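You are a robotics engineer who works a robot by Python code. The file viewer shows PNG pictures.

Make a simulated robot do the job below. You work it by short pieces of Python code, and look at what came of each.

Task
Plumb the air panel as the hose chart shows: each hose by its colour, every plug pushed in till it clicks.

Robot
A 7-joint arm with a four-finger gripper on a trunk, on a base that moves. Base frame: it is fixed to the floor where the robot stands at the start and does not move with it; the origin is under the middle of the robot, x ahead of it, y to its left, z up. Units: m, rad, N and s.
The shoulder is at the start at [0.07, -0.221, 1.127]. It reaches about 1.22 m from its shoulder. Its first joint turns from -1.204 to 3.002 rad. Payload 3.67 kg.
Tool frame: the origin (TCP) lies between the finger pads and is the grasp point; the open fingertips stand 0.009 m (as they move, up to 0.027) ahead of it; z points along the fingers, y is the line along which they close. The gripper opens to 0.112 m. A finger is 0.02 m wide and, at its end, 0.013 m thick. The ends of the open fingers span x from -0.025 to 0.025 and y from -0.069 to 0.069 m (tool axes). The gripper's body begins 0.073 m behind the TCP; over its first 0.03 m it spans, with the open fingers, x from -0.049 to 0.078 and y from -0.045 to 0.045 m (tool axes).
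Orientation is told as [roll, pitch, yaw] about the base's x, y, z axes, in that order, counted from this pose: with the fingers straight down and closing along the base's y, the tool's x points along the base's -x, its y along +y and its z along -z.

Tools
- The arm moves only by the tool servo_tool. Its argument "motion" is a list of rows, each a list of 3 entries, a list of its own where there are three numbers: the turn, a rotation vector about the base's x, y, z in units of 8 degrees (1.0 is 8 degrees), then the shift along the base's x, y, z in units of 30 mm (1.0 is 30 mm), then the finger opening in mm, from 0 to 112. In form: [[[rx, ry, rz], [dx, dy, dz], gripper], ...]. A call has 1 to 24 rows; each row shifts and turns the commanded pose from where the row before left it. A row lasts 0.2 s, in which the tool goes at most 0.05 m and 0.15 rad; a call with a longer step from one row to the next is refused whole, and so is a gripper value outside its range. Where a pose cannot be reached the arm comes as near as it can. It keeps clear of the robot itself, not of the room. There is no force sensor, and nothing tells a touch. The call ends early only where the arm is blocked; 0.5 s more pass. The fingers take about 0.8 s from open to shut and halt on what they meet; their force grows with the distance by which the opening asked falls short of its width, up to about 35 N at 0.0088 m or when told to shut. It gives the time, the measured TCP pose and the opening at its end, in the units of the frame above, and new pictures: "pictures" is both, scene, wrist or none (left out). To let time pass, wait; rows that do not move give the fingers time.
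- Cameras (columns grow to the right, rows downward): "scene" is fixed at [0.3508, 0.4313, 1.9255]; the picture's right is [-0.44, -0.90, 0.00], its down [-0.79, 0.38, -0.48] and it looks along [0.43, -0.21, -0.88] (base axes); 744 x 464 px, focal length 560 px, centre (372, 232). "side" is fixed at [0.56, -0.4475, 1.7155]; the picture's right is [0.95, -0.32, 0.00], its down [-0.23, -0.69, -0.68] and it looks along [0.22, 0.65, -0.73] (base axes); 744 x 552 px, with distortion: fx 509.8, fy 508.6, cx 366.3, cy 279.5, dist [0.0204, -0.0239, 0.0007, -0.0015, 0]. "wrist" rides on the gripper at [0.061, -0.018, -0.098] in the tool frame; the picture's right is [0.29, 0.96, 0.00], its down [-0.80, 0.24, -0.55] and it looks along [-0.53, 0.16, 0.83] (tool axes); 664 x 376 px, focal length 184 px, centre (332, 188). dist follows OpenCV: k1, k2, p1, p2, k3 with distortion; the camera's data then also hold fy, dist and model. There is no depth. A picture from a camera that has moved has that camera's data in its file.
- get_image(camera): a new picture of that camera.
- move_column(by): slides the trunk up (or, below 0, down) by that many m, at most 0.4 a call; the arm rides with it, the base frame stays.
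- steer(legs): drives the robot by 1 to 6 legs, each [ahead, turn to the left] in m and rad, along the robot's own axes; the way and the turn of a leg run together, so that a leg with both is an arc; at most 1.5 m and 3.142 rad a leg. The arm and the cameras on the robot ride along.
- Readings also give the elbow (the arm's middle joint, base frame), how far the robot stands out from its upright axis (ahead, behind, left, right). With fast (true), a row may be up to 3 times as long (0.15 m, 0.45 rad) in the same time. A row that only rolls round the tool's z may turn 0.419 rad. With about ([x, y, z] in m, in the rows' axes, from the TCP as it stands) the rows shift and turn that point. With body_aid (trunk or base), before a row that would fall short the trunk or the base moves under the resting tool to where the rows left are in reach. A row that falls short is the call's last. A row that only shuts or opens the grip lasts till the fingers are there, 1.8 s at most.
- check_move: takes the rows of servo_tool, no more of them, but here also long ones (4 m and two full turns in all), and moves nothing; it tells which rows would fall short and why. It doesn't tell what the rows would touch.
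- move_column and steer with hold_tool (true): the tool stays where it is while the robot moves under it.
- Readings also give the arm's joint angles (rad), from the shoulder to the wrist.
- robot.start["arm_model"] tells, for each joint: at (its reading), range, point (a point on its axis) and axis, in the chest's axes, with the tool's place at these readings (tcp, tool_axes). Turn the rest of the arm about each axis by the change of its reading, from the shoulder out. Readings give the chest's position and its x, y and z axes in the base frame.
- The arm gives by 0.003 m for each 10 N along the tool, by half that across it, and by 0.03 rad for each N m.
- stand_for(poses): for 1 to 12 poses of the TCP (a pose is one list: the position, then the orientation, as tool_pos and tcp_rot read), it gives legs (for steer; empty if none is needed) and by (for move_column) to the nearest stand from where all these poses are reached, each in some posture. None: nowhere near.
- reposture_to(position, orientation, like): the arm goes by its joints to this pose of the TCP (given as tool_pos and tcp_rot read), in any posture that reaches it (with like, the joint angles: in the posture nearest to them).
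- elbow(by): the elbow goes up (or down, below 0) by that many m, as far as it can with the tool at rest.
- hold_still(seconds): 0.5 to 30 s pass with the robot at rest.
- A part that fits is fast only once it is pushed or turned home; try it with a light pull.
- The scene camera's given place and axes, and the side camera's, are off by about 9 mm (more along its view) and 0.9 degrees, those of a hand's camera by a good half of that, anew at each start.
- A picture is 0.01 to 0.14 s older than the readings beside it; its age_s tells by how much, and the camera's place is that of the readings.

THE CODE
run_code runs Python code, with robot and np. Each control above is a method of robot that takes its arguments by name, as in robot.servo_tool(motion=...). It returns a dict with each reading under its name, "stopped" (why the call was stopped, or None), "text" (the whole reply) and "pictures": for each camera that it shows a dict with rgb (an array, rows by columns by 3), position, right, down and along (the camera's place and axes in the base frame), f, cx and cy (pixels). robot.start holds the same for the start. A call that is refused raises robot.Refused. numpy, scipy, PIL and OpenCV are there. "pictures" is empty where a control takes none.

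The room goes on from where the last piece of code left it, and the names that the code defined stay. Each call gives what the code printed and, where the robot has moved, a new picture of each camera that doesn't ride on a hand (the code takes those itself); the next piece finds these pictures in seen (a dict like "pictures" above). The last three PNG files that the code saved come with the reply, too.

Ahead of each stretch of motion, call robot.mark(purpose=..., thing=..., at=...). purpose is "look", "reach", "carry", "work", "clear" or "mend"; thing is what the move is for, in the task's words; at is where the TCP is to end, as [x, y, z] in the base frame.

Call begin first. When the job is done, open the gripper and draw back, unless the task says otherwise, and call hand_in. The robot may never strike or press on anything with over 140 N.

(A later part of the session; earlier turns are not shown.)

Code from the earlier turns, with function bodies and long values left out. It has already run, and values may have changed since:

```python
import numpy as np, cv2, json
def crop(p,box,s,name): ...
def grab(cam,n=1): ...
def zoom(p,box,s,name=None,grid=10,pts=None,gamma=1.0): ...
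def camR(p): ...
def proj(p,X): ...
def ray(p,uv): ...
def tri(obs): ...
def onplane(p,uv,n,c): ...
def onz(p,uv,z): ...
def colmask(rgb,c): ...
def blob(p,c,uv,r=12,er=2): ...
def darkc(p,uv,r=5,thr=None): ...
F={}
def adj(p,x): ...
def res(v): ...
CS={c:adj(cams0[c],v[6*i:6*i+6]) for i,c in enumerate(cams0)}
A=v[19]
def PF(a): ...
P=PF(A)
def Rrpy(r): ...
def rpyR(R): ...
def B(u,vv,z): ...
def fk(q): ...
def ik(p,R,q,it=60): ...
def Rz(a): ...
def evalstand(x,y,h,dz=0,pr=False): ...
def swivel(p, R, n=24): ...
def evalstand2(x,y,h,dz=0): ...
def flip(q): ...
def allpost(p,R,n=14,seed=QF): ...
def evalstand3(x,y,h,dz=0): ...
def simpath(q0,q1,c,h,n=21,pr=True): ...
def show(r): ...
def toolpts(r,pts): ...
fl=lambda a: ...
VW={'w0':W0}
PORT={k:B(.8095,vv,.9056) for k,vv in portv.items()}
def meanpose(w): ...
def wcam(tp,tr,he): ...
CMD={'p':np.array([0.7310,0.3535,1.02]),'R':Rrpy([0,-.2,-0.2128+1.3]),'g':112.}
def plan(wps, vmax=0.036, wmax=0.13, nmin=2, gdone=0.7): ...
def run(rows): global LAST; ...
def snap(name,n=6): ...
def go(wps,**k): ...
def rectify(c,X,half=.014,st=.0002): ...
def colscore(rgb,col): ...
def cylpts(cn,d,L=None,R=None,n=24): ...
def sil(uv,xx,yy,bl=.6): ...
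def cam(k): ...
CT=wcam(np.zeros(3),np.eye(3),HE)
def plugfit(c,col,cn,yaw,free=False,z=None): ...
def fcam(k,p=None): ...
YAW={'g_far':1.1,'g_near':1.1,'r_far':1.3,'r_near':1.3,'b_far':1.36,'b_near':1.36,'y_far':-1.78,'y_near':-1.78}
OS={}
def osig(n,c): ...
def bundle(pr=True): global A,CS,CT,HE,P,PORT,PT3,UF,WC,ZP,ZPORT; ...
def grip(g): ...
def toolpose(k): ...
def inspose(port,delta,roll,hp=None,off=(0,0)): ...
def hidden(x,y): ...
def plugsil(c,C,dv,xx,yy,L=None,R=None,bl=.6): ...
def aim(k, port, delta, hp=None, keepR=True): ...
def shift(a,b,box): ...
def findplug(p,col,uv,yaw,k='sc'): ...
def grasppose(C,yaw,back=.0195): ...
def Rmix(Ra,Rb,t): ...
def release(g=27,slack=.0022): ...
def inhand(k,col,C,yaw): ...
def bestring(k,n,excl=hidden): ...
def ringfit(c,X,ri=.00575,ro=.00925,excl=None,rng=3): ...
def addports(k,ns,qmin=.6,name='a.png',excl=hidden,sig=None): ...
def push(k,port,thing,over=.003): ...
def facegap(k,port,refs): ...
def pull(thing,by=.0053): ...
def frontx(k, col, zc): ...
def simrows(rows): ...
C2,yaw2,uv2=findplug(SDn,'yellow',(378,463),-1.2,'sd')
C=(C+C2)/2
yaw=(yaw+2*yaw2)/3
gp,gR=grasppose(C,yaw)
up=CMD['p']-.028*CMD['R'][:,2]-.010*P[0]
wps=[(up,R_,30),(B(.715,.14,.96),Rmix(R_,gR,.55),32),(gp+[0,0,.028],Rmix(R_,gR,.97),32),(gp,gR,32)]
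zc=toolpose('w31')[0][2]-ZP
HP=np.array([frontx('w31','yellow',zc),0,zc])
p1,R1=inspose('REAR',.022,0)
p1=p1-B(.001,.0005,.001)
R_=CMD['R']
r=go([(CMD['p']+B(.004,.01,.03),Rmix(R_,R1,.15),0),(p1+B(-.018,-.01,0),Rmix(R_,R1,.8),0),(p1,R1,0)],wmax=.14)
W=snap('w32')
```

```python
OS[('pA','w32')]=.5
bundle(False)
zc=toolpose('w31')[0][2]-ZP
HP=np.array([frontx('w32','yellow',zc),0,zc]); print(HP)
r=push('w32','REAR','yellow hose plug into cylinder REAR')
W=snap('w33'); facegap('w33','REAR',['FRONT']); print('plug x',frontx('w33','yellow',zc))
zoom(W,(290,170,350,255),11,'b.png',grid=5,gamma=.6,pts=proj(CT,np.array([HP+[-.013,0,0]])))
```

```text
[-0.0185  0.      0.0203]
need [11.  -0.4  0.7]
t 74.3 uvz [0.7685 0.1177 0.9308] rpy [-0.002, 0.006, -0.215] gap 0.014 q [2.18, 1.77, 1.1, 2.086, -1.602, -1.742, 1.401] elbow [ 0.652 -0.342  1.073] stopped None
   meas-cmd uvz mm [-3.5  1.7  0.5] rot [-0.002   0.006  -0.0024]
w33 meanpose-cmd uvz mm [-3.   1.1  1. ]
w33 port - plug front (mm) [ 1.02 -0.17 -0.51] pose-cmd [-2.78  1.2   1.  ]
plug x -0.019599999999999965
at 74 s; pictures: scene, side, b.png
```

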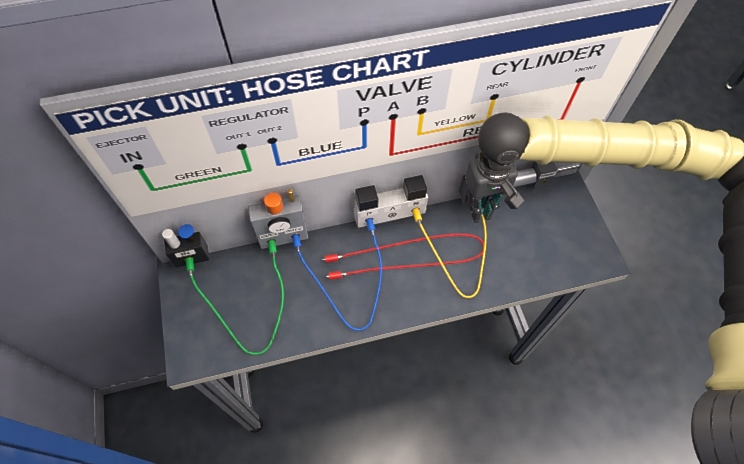

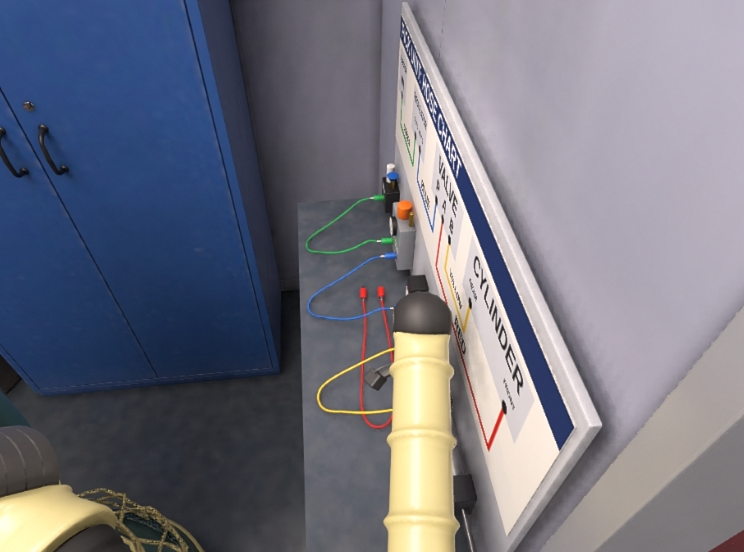

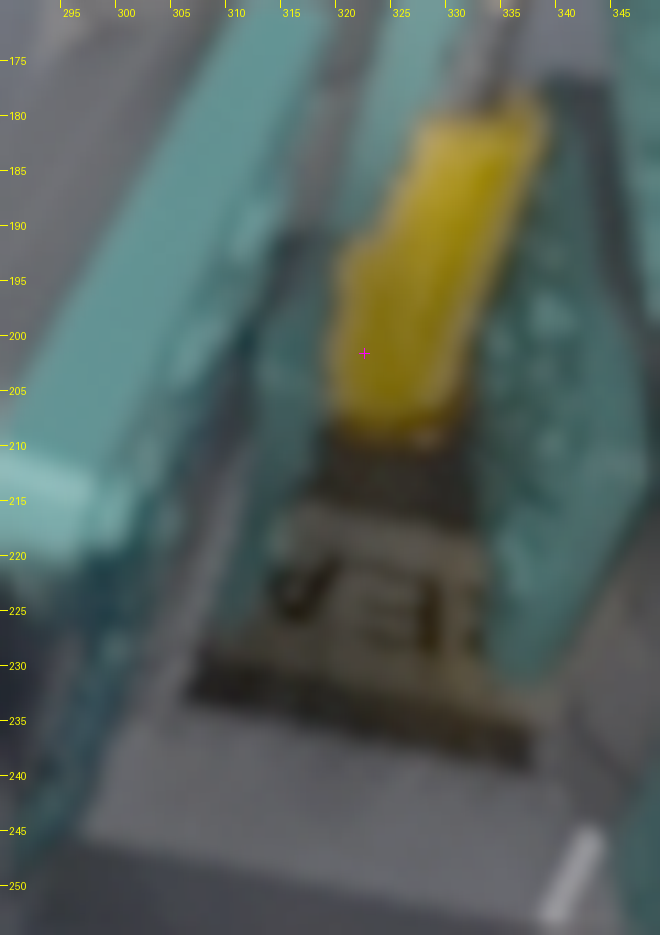

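```python
HP[0]=-.0194
r=pull('yellow hose plug in REAR',.0062)
W=snap('w34'); facegap('w34','REAR',['FRONT'])
print('label',shift(VW['w33'],VW['w34'],(316,214,332,238)),'plug',shift(VW['w33'],VW['w34'],(324,174,340,190)))
SCn=grab('scene',6); SDn=grab('side',6)
RP={}
for n in('r_far','r_near'): 
    C,y,uv=findplug(SCn,'red',F[n]['sc'],YAW[n]); C2,y2,uv2=findplug(SDn,'red',F[n]['sd'],YAW[n],'sd'); RP[n]=(C,(y+y2)/2)
zoom(SCn,(280,200,510,340),6,'c.png',gamma=.7)
zoom(SDn,(295,245,415,440),6,'b.png',gamma=.7)
```

```text
t 74.8 uvz [0.7684 0.1178 0.9305] rpy [0.001, -0.005, -0.213] gap 0.014 q [2.18, 1.772, 1.103, 2.096, -1.611, -1.742, 1.41] elbow [ 0.656 -0.341  1.072] stopped None
   meas-cmd uvz mm [2.6 1.6 0.2] rot [ 0.001  -0.005  -0.0004]
w34 meanpose-cmd uvz mm [ 3.1  1.1 -0.2]
w34 port - plug front (mm) [0.16 0.14 0.06] pose-cmd [3.16 0.88 0.15]
label (array([-0.0918,  0.2627]), np.float64(0.9949336644067679)) plug (array([ 0.0732, -0.141 ]), np.float64(0.9905398054067753))
red at [0.7599 0.439  0.8573] yaw 75.4
red at [0.7603 0.4377 0.8573] yaw 72.9
red at [0.7197 0.4398 0.8573] yaw 74.1
red at [0.7201 0.4384 0.8573] yaw 71.9
at 75 s; pictures: scene, side, c.png, b.png
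```

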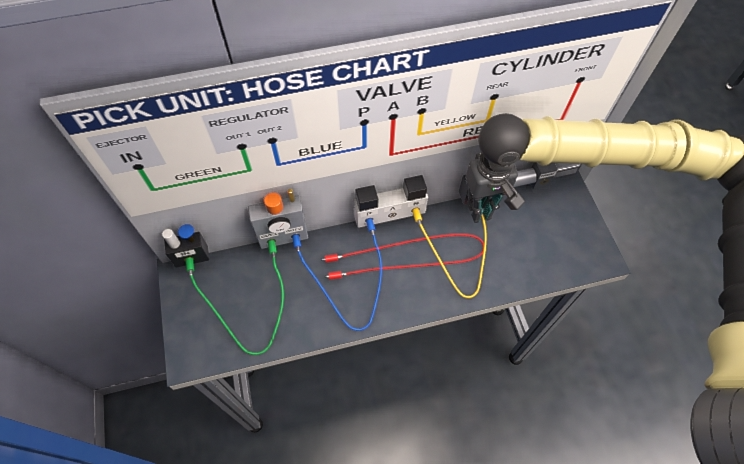

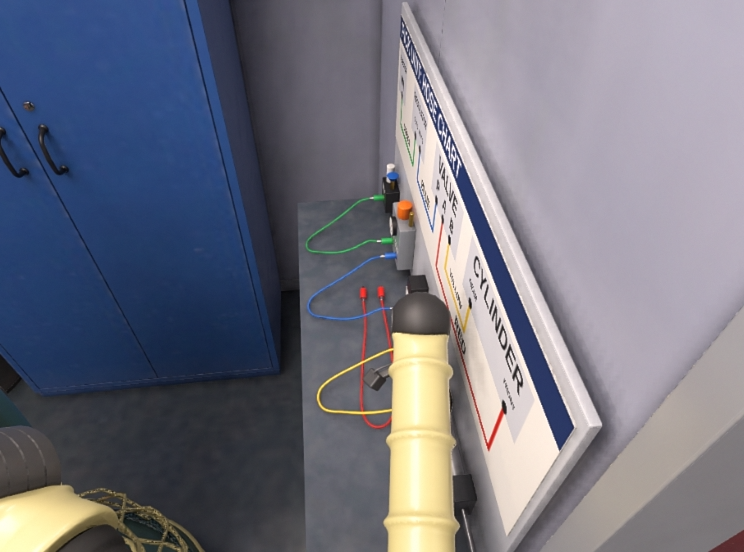

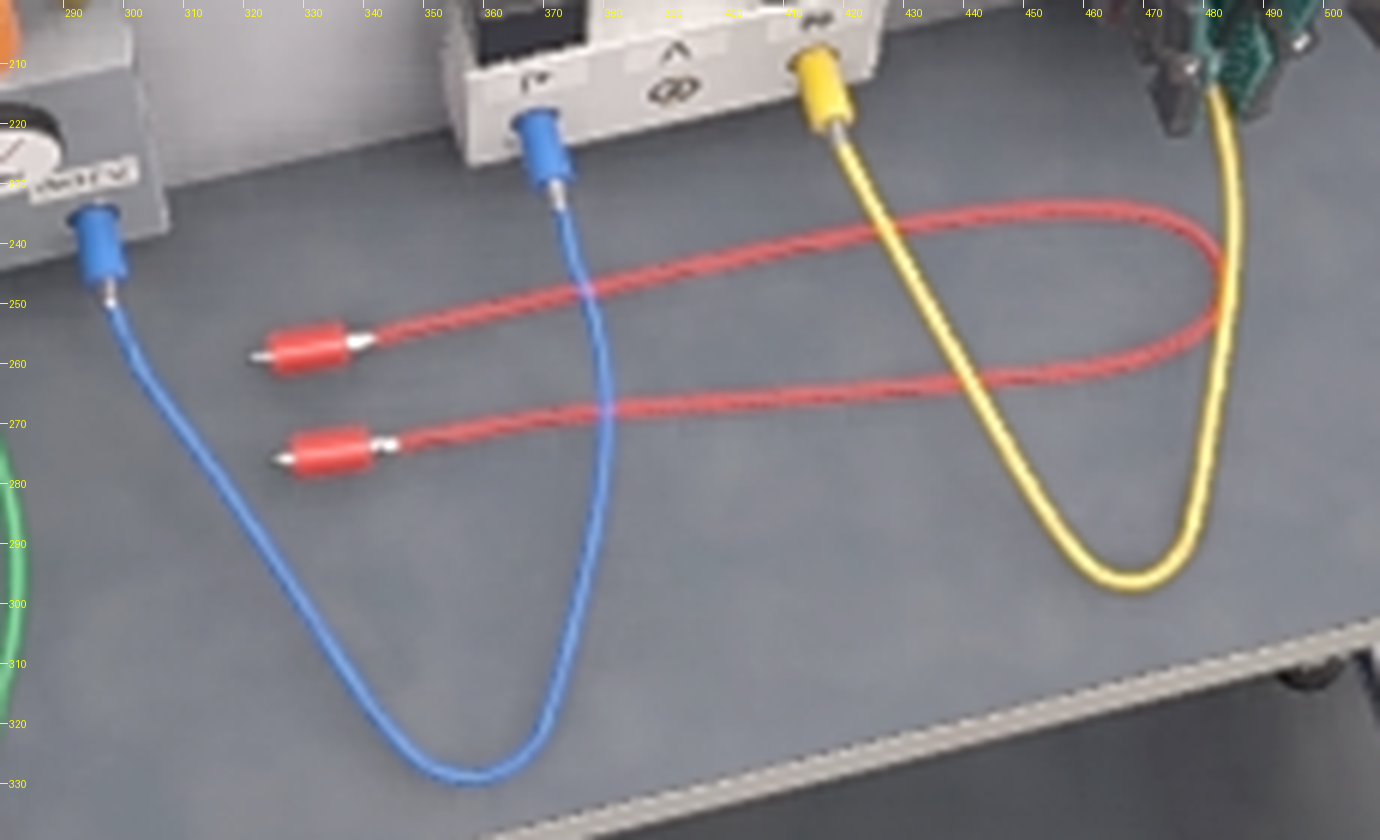

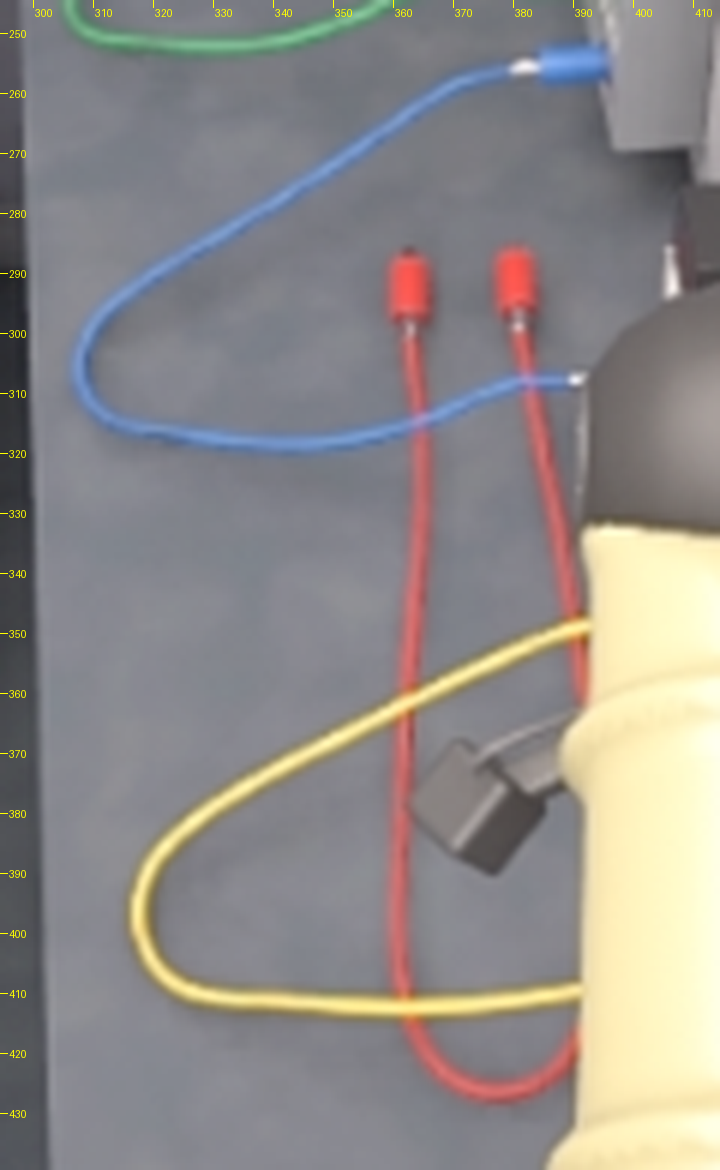

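```python
C,yaw=PT3['r_far'].copy(),np.radians(74.0); print(P@C)
gp,gR=grasppose(C,yaw); gp[2]=0.8768; gp=gp-B(.0008,.0008,0)
up=CMD['p']-.032*CMD['R'][:,2]-.012*P[0]
R_=CMD['R']
wps=[(up,R_,30),(B(.735,.27,.985),Rmix(R_,gR,.5),32),(B(.745,.405,.965),Rmix(R_,gR,.96),32),(gp+[0,0,.035],gR,32),(gp,gR,32)]
simrows(plan(wps,vmax=.044,wmax=.14))
robot.mark(purpose='clear',thing='yellow hose plug in REAR',at=fl(up))
release(slack=.0025)
robot.mark(purpose='reach',thing='red hose plug',at=fl(gp))
r=go(wps,vmax=.044,wmax=.14)
W=snap('w35'); zoom(W,(0,0,664,376),2.2,'a.png',grid=50,gamma=.8,pts=proj(W,np.array([PORT['P'],PORT['O2'],C])))
h=inhand('w35','red',C,yaw)
```

```text
[0.7602 0.439  0.8574]
elbow: lowest [ 0.6551 -0.3448  1.0759] farthest [ 0.7466 -0.0541  1.1884] end [ 0.7466 -0.0541  1.1884] [ 1.8719  1.1216  1.1175  1.7242 -1.4683 -1.3741  0.1185]
t 76.4 uvz [0.7706 0.1175 0.9311] rpy [0.003, -0.005, -0.213] gap 0.027 q [2.18, 1.773, 1.103, 2.091, -1.611, -1.74, 1.405] elbow [ 0.656 -0.34   1.072] stopped None
   meas-cmd uvz mm [2.4 1.3 0.8] rot [ 0.003  -0.005  -0.0004]
18 rows
t 80.3 uvz [0.7597 0.419  0.8775] rpy [-0.001, -0.001, 1.292] gap 0.0312 q [1.943, 1.108, 1.023, 1.724, -1.442, -1.337, 0.113] elbow [ 0.744 -0.052  1.207] stopped None
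   meas-cmd uvz mm [1.6 0.3 0.7] rot [ 0.0009 -0.0011  0.0005]
w35 meanpose-cmd uvz mm [ 2.2 -0.4  0.8]
plug in tool [-20.7   0.7  20.4] yaw off -0.4
at 80 s; pictures: scene, side, a.png
```

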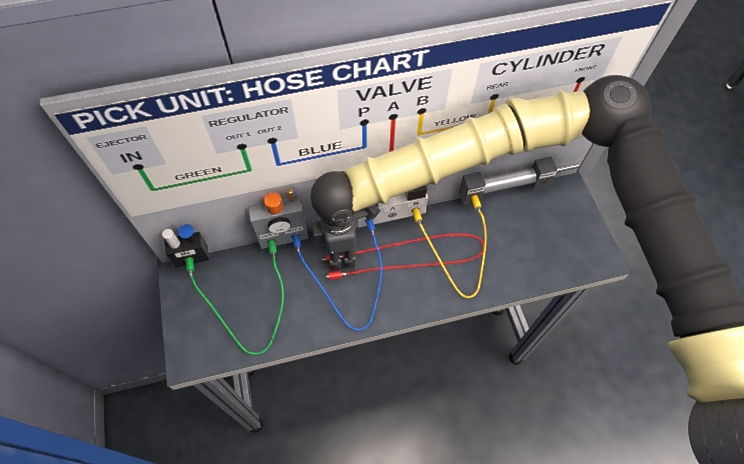

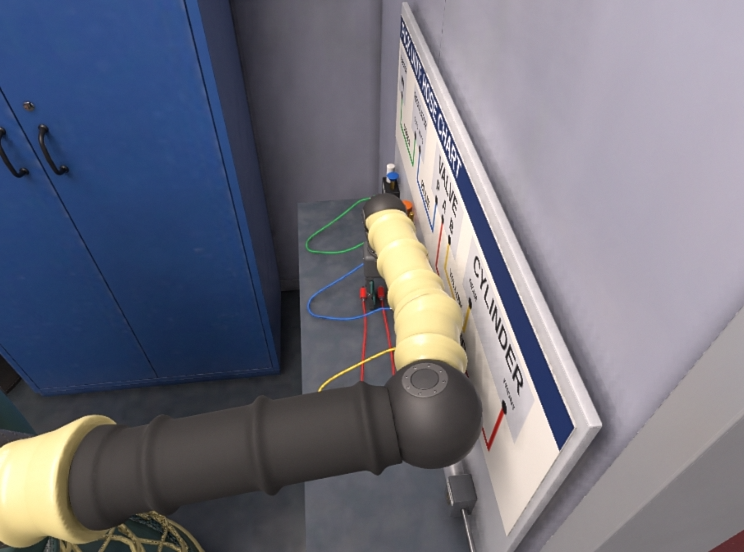

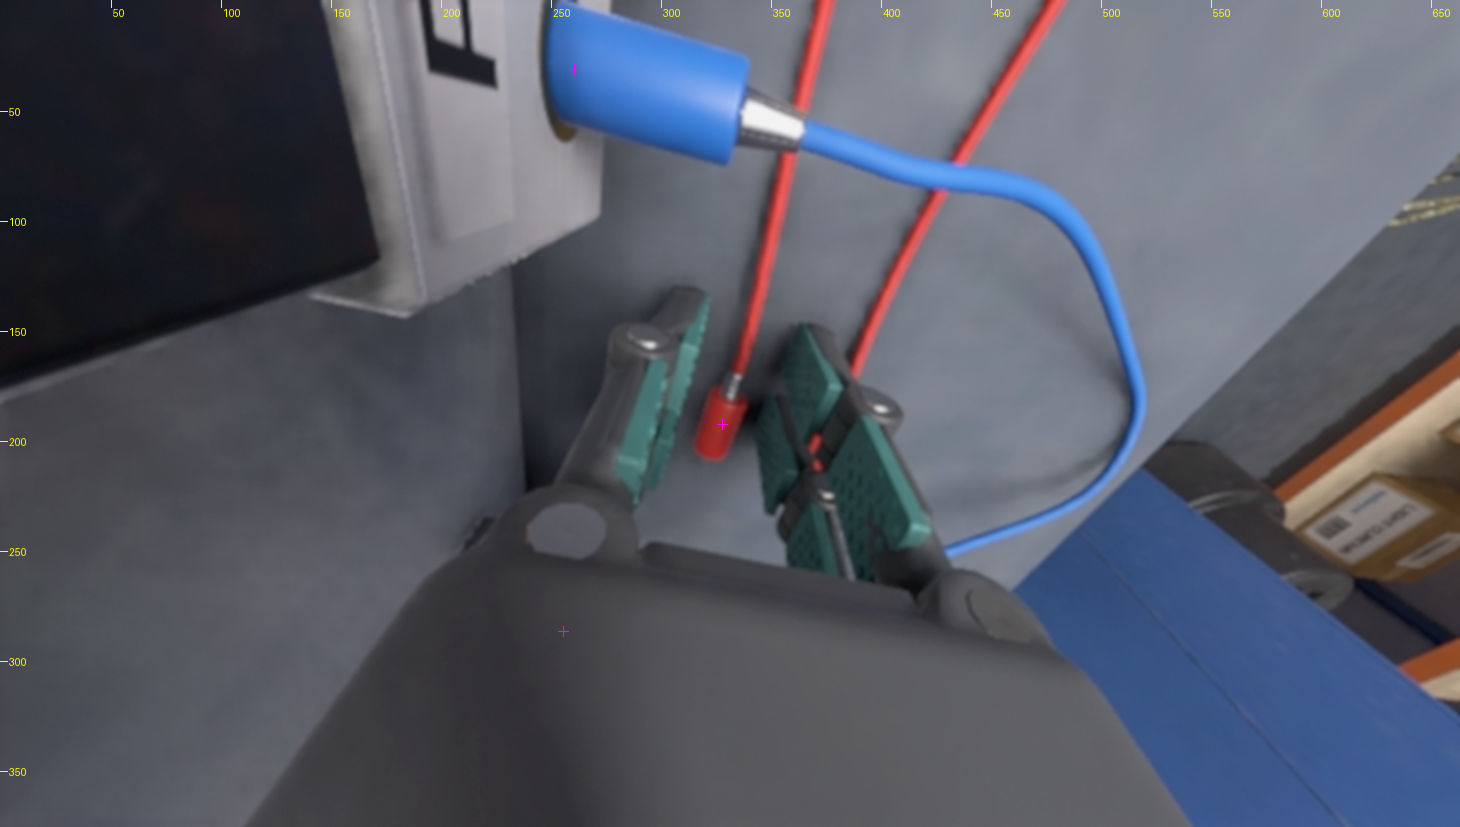

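```python
r=grip(0); W=snap('w36')
zc=np.mean([toolpose(k)[0][2] for k in('w35','w36')])-ZP
HP=np.array([frontx('w36','red',zc),0,zc]); print(HP)
p1,R1=inspose('FRONT',.022,0); R_=CMD['R']
wps=[(CMD['p']+B(-.008,.008,.05),R_,0),(B(.715,.435,1.06),Rmix(R_,R1,.2),0),(B(.69,.39,1.20),Rmix(R_,R1,.5),0)]
simrows(plan(wps,vmax=.032))
robot.mark(purpose='carry',thing='red hose plug to cylinder FRONT, drawing its loop out from under the blue and yellow hoses',at=fl(inspose('FRONT',0,0)[0]))
r=go(wps,vmax=.032)
W=snap('w37'); zoom(W,(0,0,664,376),2.2,'a.png',grid=50,gamma=.8)
SCn=grab('scene',4); zoom(SCn,(160,150,510,370),4,'c.png',grid=20,gamma=.7)
```

```text
t 81.1 uvz [0.7578 0.4179 0.8765] rpy [0.0, -0.001, 1.292] gap 0.014 q [1.943, 1.11, 1.023, 1.728, -1.44, -1.337, 0.113] elbow [ 0.745 -0.053  1.204] stopped None
   meas-cmd uvz mm [-0.3 -0.9 -0.3] rot [ 0.001  -0.0001  0.0005]
w36 meanpose-cmd uvz mm [ 0.2 -1.1  0.2]
[-0.0207  0.      0.02  ]
elbow: lowest [ 0.742  -0.0497  1.2107] farthest [ 0.742  -0.0497  1.2107] end [ 0.705  -0.0831  1.3336] [ 2.4307  1.0466  1.0219  1.7418 -1.1416 -1.7229  0.9201]
12 rows
t 84.6 uvz [0.6908 0.3917 1.2021] rpy [-0.001, 0.004, 0.541] gap 0.0135 q [2.344, 1.065, 1.143, 1.737, -1.175, -1.775, 0.941] elbow [ 0.712 -0.077  1.312] stopped None
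   meas-cmd uvz mm [0.8 1.7 2.1] rot [-0.0035  0.0022  0.0018]
w37 meanpose-cmd uvz mm [1.6 0.3 1.7]
at 85 s; pictures: scene, side, a.png, c.png
```

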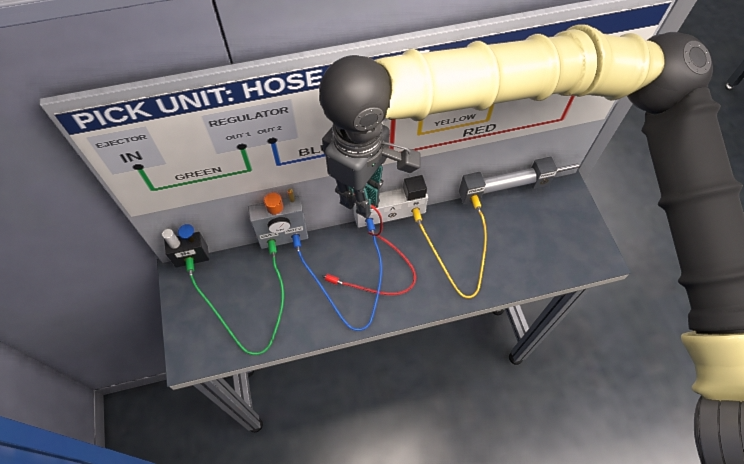

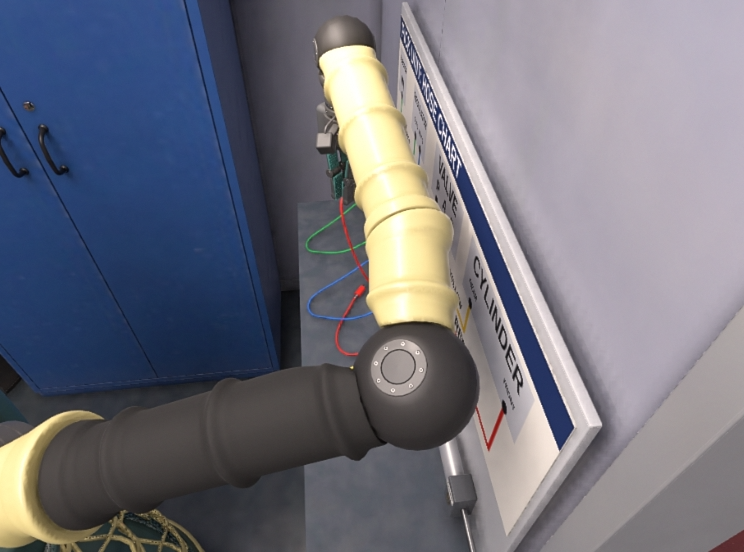

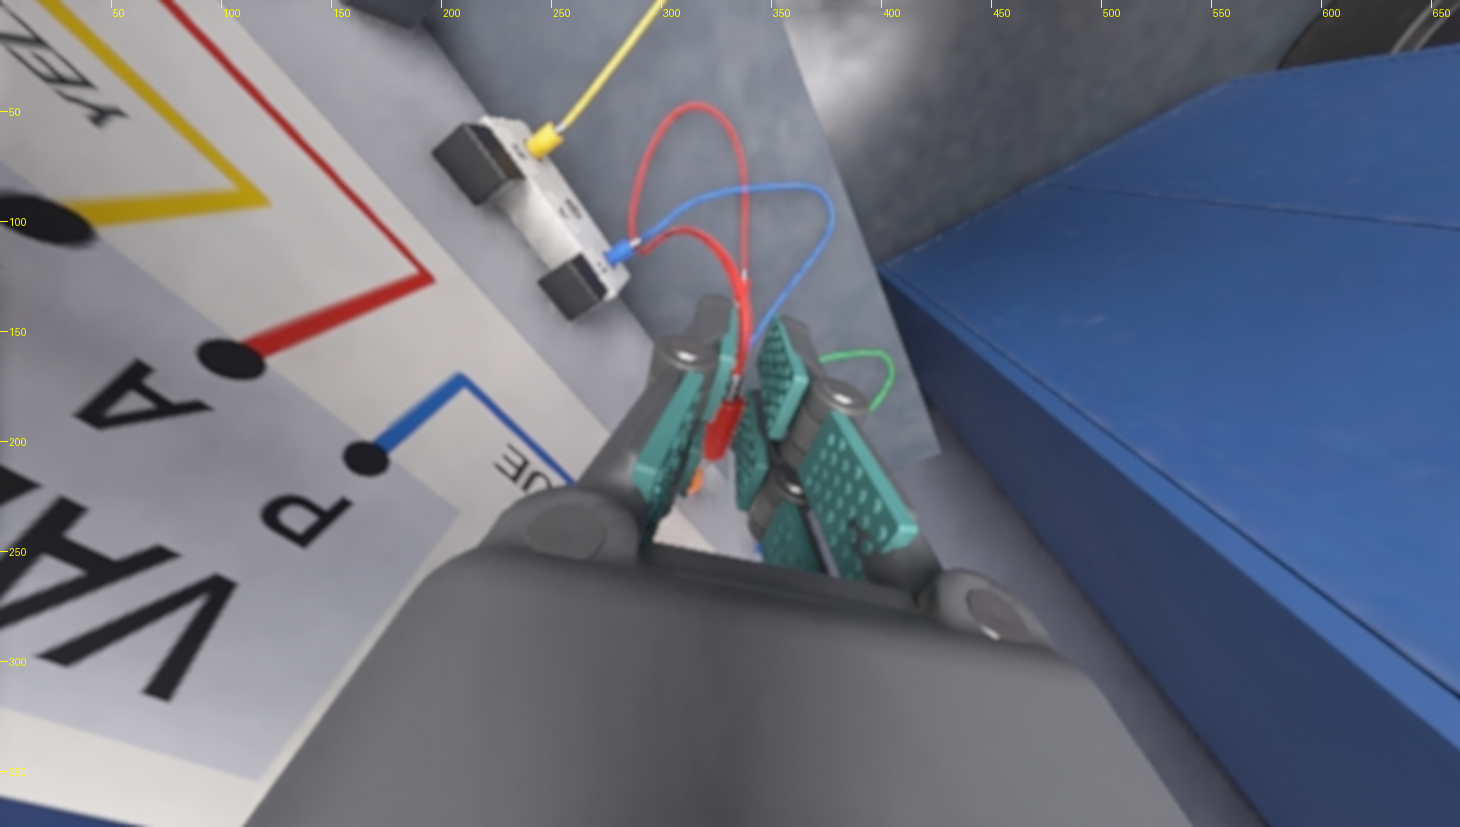

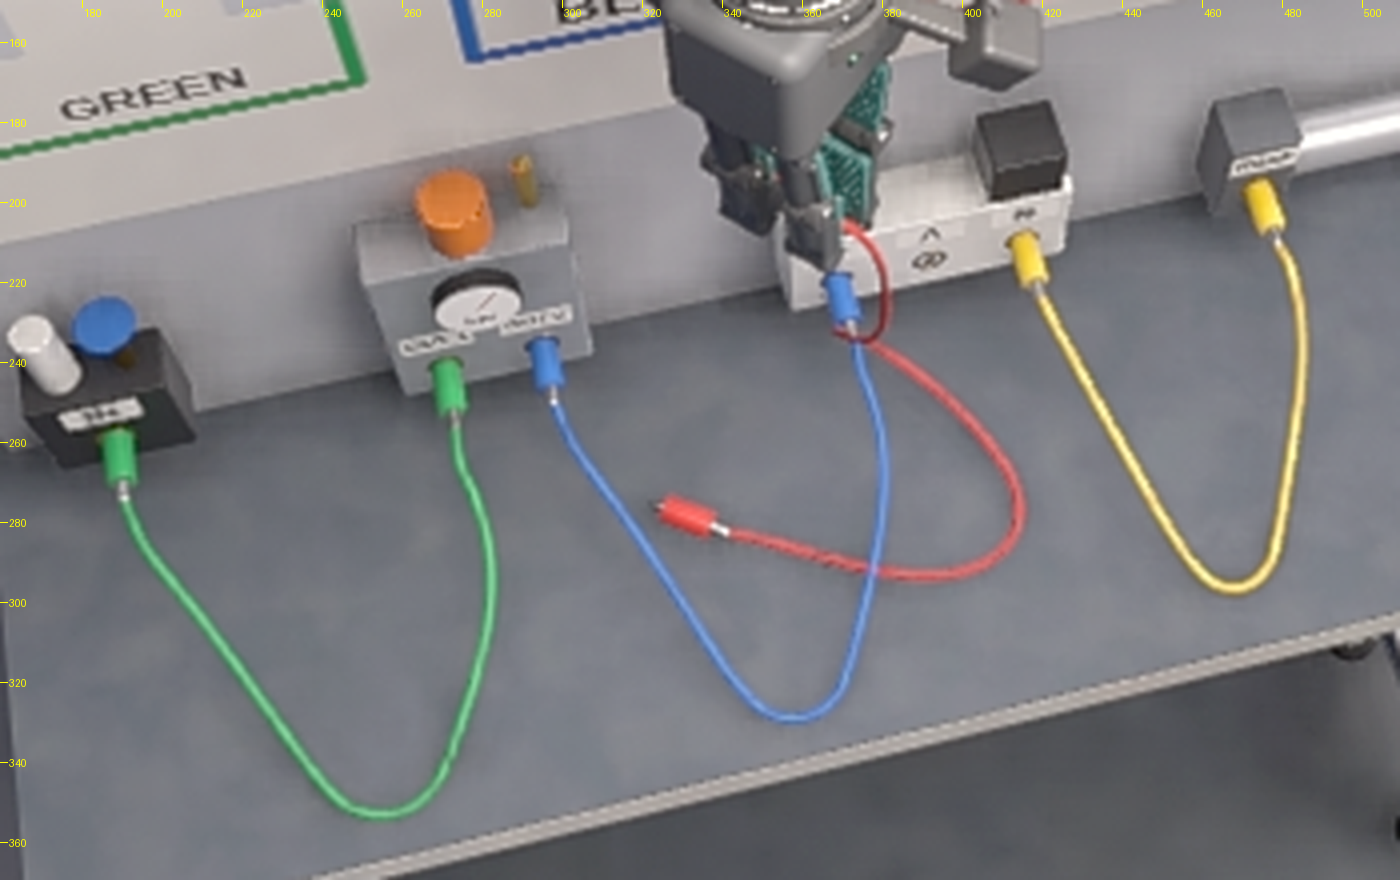

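```python
R_=CMD['R']; Rt=Rrpy([0,-.4,A+.35])
wps=[(B(.675,.35,1.30),Rmix(R_,Rt,.5),0),(B(.655,.26,1.385),Rt,0)]
simrows(plan(wps,vmax=.032))
r=go(wps,vmax=.032)
W=snap('w38'); zoom(W,(0,0,664,376),2.2,'a.png',grid=50,gamma=.8)
SCn=grab('scene',4); zoom(SCn,(160,150,510,370),4,'c.png',grid=20,gamma=.7)
```

```text
elbow: lowest [ 0.712  -0.0826  1.3179] farthest [ 0.712  -0.0826  1.3179] end [ 0.682  -0.1735  1.3505] [ 2.7328  1.1397  1.1728  1.9063 -1.3257 -1.9939  1.356 ]
9 rows
t 86.9 uvz [0.6574 0.2611 1.3877] rpy [0.001, -0.397, 0.137] gap 0.0135 q [2.766, 1.127, 1.131, 1.897, -1.312, -1.979, 1.349] elbow [ 0.677 -0.178  1.355] stopped None
   meas-cmd uvz mm [2.4 1.1 2.7] rot [-0.0002  0.0031  0.0006]
w38 meanpose-cmd uvz mm [2.  0.9 2.1]
at 88 s; pictures: scene, side, a.png, c.png
```

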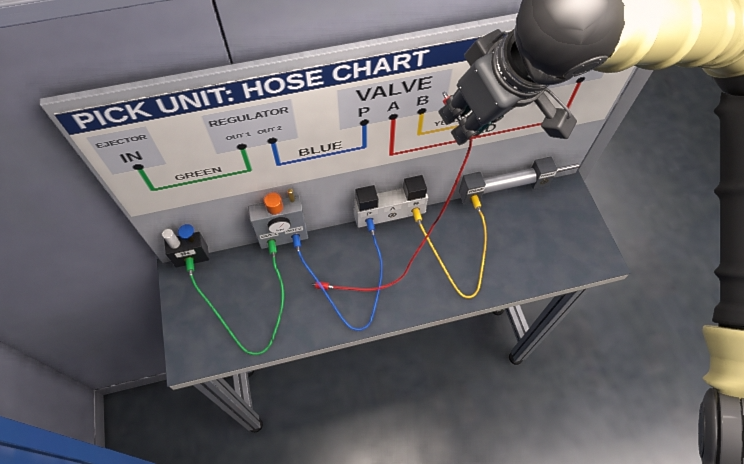

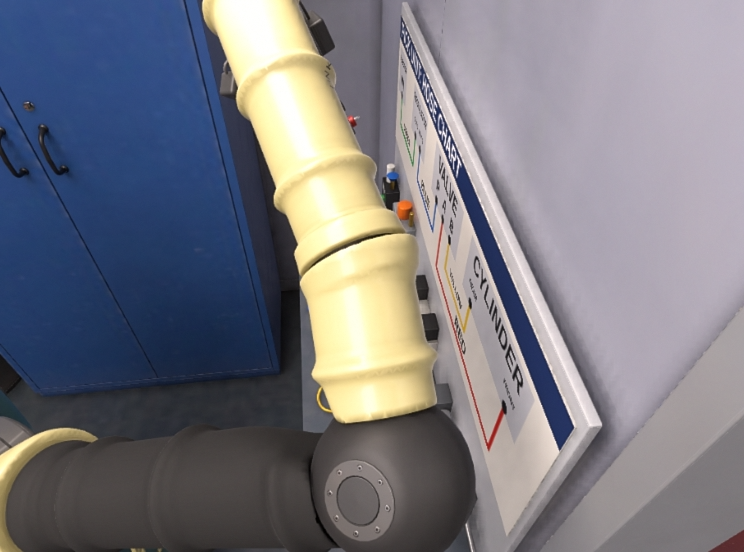

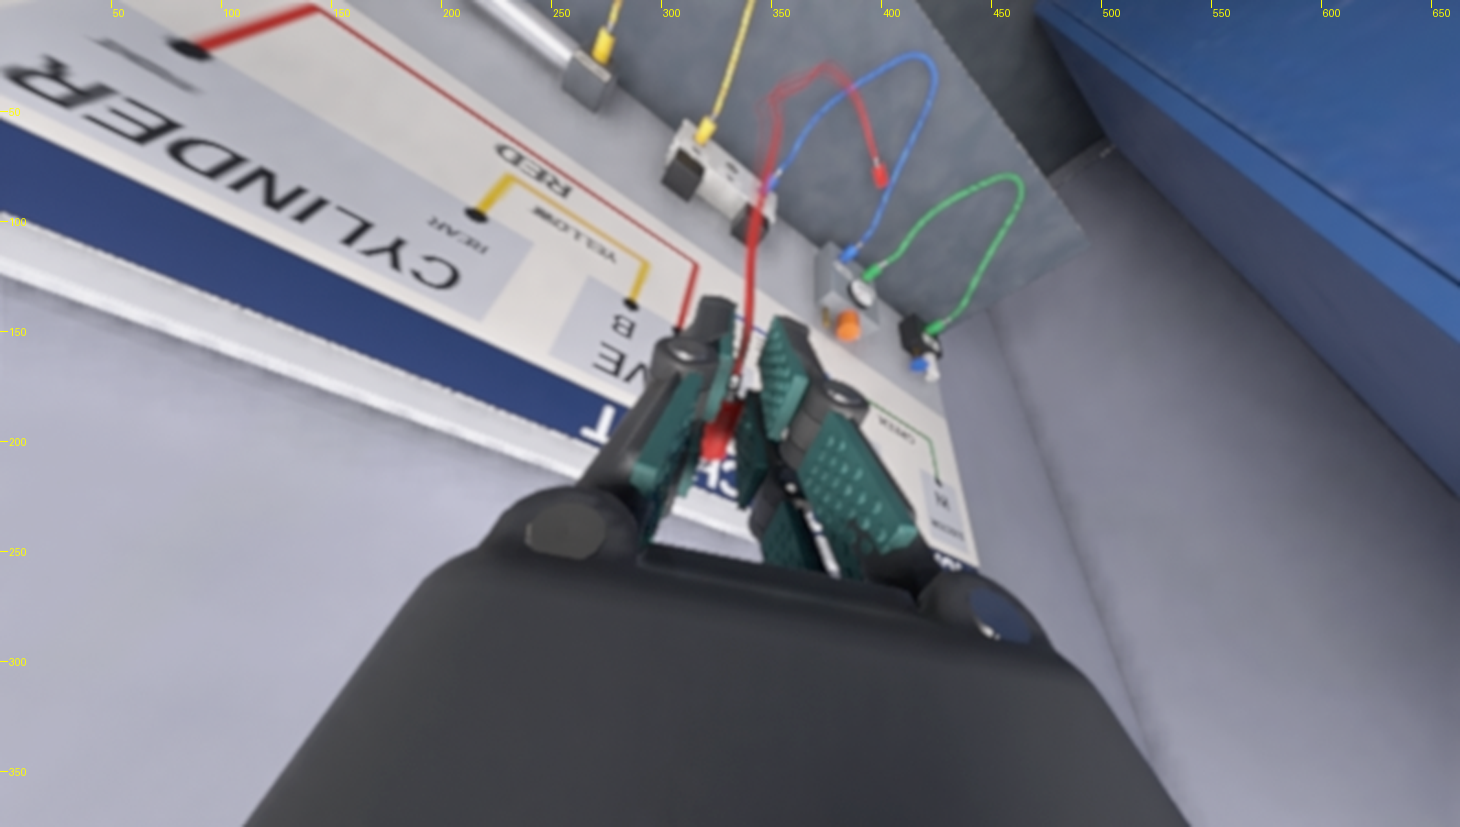

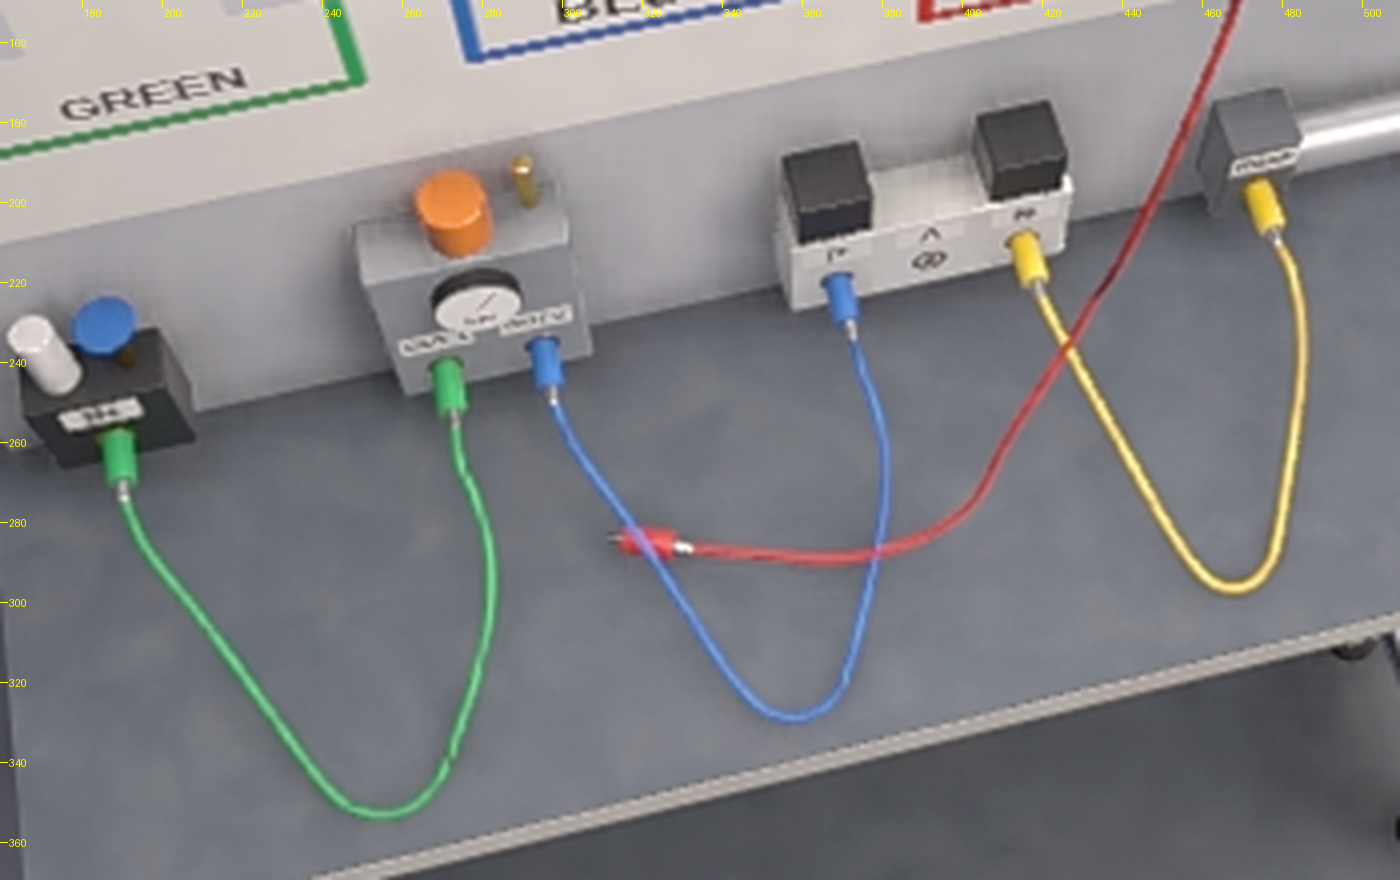

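```python
SCn=grab('scene',4); C,y,uv=findplug(SCn,'red',(321,285),1.1)
pts=[(341,255.5),(380,246.5),(420,238.5),(450,234),(468,234.5),(478,238),(483,246),(481,253),(470,259),(440,263),(400,266),(370,269),(344,273)]
X=np.array([onz(CS['sc'],p_,ZP-.004) for p_ in pts]); print('hose length',np.linalg.norm(np.diff(X,axis=0),axis=1).sum())
R_=CMD['R']; Rt=Rrpy([0,-.25,A+.0])
wps=[(B(.665,.11,1.36),Rmix(R_,Rt,.55),0),(B(.685,-.025,1.285),Rt,0)]
simrows(plan(wps,vmax=.034))
r=go(wps,vmax=.034)
robot.hold_still(seconds=.5)
SCn=grab('scene',4); zoom(SCn,(260,140,610,340),4,'c.png',grid=20,gamma=.7)
```

```text
red at [0.7038 0.4696 0.8573] yaw 60.6
hose length 0.6360627833051519
elbow: lowest [ 0.69   -0.2856  1.1609] farthest [ 0.6912 -0.2781  1.188 ] end [ 0.5871 -0.4154  1.2112] [ 1.2383  1.9314  2.5656  2.1438 -1.2378 -2.0071  1.3806]
would fall short: row 3, 4, 5, 6, 7, 8, 9, 10, 11 (row 3: joint 1, 6 at its end (1 is at the shoulder); short by 0.029 m and 0.035 rad; the last pose is in reach with the trunk moved by 0.05 m; with body_aid the robot looks for a place from which the rows are in reach)
Traceback (most recent call last):
  File "code62", line 8, in <module>
    r=go(wps,vmax=.034)
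  File "code20", line 4, in go
    if t!='every row is in reach': print(t); raise RuntimeError('not in reach')
                                             ^^^^^^^^^^^^^^^^^^^^^^^^^^^^^^^^^^
RuntimeError: not in reach
at 88 s; pictures: scene, side
```

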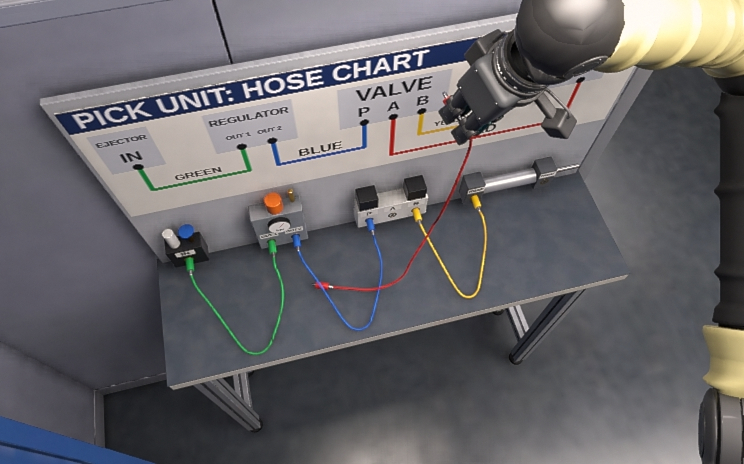

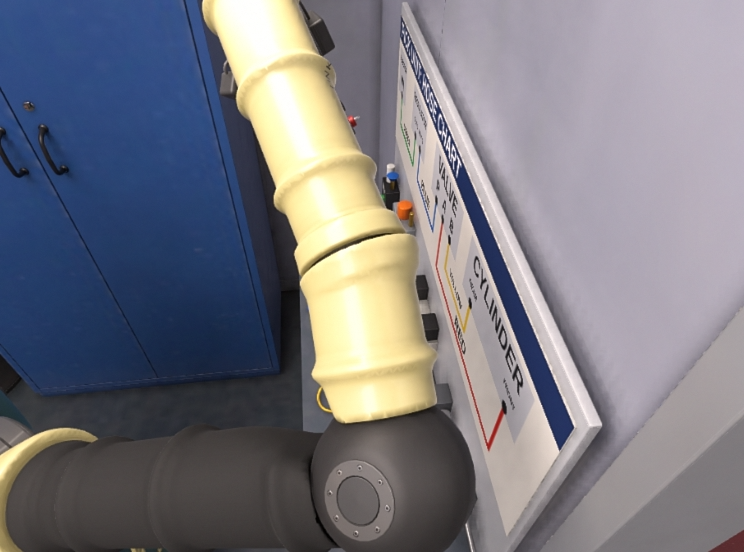

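```python
p1,R1=inspose('FRONT',.022,0)
R_=CMD['R']
cands={
'a':[(B(.675,.12,1.29),Rrpy([.1,-.3,A+.15]),0),(B(.70,-.10,1.16),Rrpy([.1,-.15,A]),0)],
'b':[(B(.675,.12,1.32),Rrpy([.3,-.4,A+.15]),0),(B(.71,-.06,1.23),Rrpy([.3,-.3,A]),0)],
'c':[(B(.68,.12,1.25),Rrpy([0,-.3,A+.15]),0),(B(.715,-.13,1.08),Rrpy([0,-.1,A]),0)],
'd':[(B(.69,.14,1.33),Rrpy([.35,-.3,A+.15]),0),(B(.72,-.02,1.28),Rrpy([.45,-.2,A]),0)]}
for k,w in cands.items():
    rows=plan(w+[(p1+B(-.015,0,.03),R1,0),(p1,R1,0)],vmax=.045,wmax=.14); print(k,len(rows),np.linalg.norm(w[1][0]+w[1][1]@[.003,0,.02]-B(.69,.41,.857))); simrows(rows); print(robot.check_move(motion=rows[:24])['text'])
```

```text
a 19 0.5815374745302632
elbow: lowest [ 0.6903 -0.2865  1.1498] farthest [ 0.6933 -0.2728  1.1918] end [ 0.5273 -0.4711  1.1739] [ 1.3948  2.0933  1.7236  2.2029 -1.5001 -1.5192  1.1748]
would fall short: row 4, 5, 6, 7, 8, 9, 10, 11 (row 4: joint 1, 6 at its end (1 is at the shoulder); short by 0.035 m and 0.035 rad; another posture of the arm reaches the last pose; with body_aid the robot looks for a place from which the rows are in reach)
b 19 0.5840505618657476
elbow: lowest [ 0.5307 -0.4701  1.0989] farthest [ 0.6959 -0.2501  1.2347] end [ 0.5307 -0.4701  1.0989] [ 1.7     2.0833  1.5481  2.2029 -1.5686 -1.6809  1.1808]
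would fall short: row 5, 6, 7, 8, 9, 10 (row 5: joint 1, 6 at its end (1 is at the shoulder); short by 0.024 m and 0.017 rad; another posture of the arm reaches the last pose; with body_aid the robot looks for a place from which the rows are in reach)
c 19 0.5773253575983837
elbow: lowest [ 0.6942 -0.2772  1.1621] farthest [ 0.6942 -0.2772  1.1621] end [ 0.5259 -0.4677  1.2043] [ 1.2746  2.1047  1.7906  2.2029 -1.4717 -1.4534  1.1692]
would fall short: row 4, 5, 6, 7, 8, 9, 10, 11, 12, 13 (row 4: joint 1, 6 at its end (1 is at the shoulder); short by 0.032 m and 0.035 rad; another posture of the arm reaches the last pose; with body_aid the robot looks for a place from which the rows are in reach)
d 18 0.5850288535723768
elbow: lowest [ 0.5343 -0.453   1.015 ] farthest [ 0.6968 -0.2543  1.2215] end [ 0.5343 -0.453   1.015 ] [ 2.0437  2.1043  1.3527  2.2029 -1.6485 -1.8656  1.1737]
every row is in reach
at 88 s; pictures: scene, side
```

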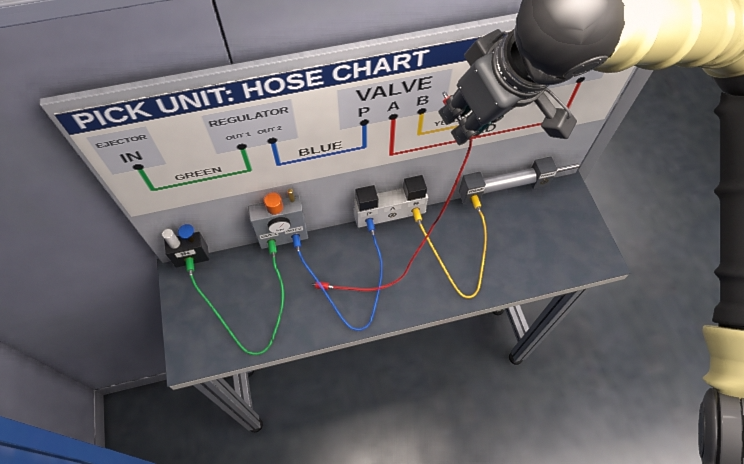

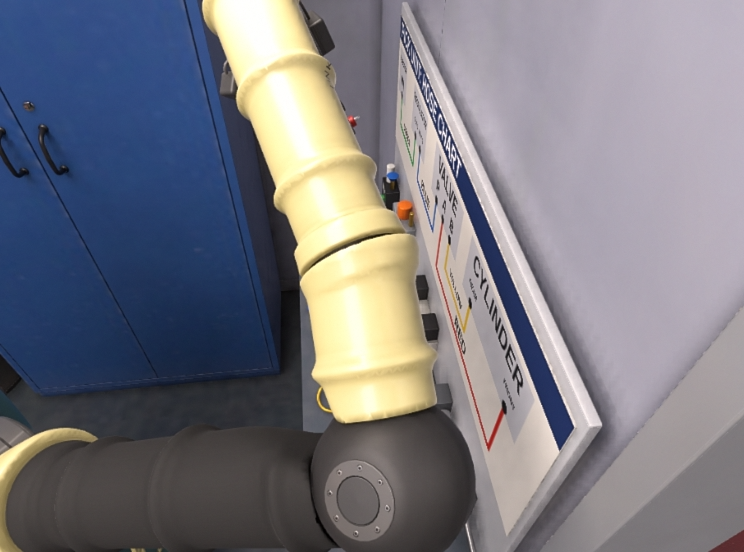

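```python
r=go(cands['d'],vmax=.036,wmax=.13)
SCn=grab('scene',4); zoom(SCn,(260,140,610,340),4,'c.png',grid=20,gamma=.7)
```

```text
10 rows
t 92.0 uvz [ 0.718  -0.0148  1.2824] rpy [0.445, -0.199, -0.216] gap 0.0135 q [2.114, 1.848, 2.035, 2.08, -1.257, -2.014, 1.34] elbow [ 0.62  -0.387  1.091] stopped None
   meas-cmd uvz mm [-2.   5.2  2.4] rot [-0.0049  0.001  -0.0038]
at 92 s; pictures: scene, side, c.png
```

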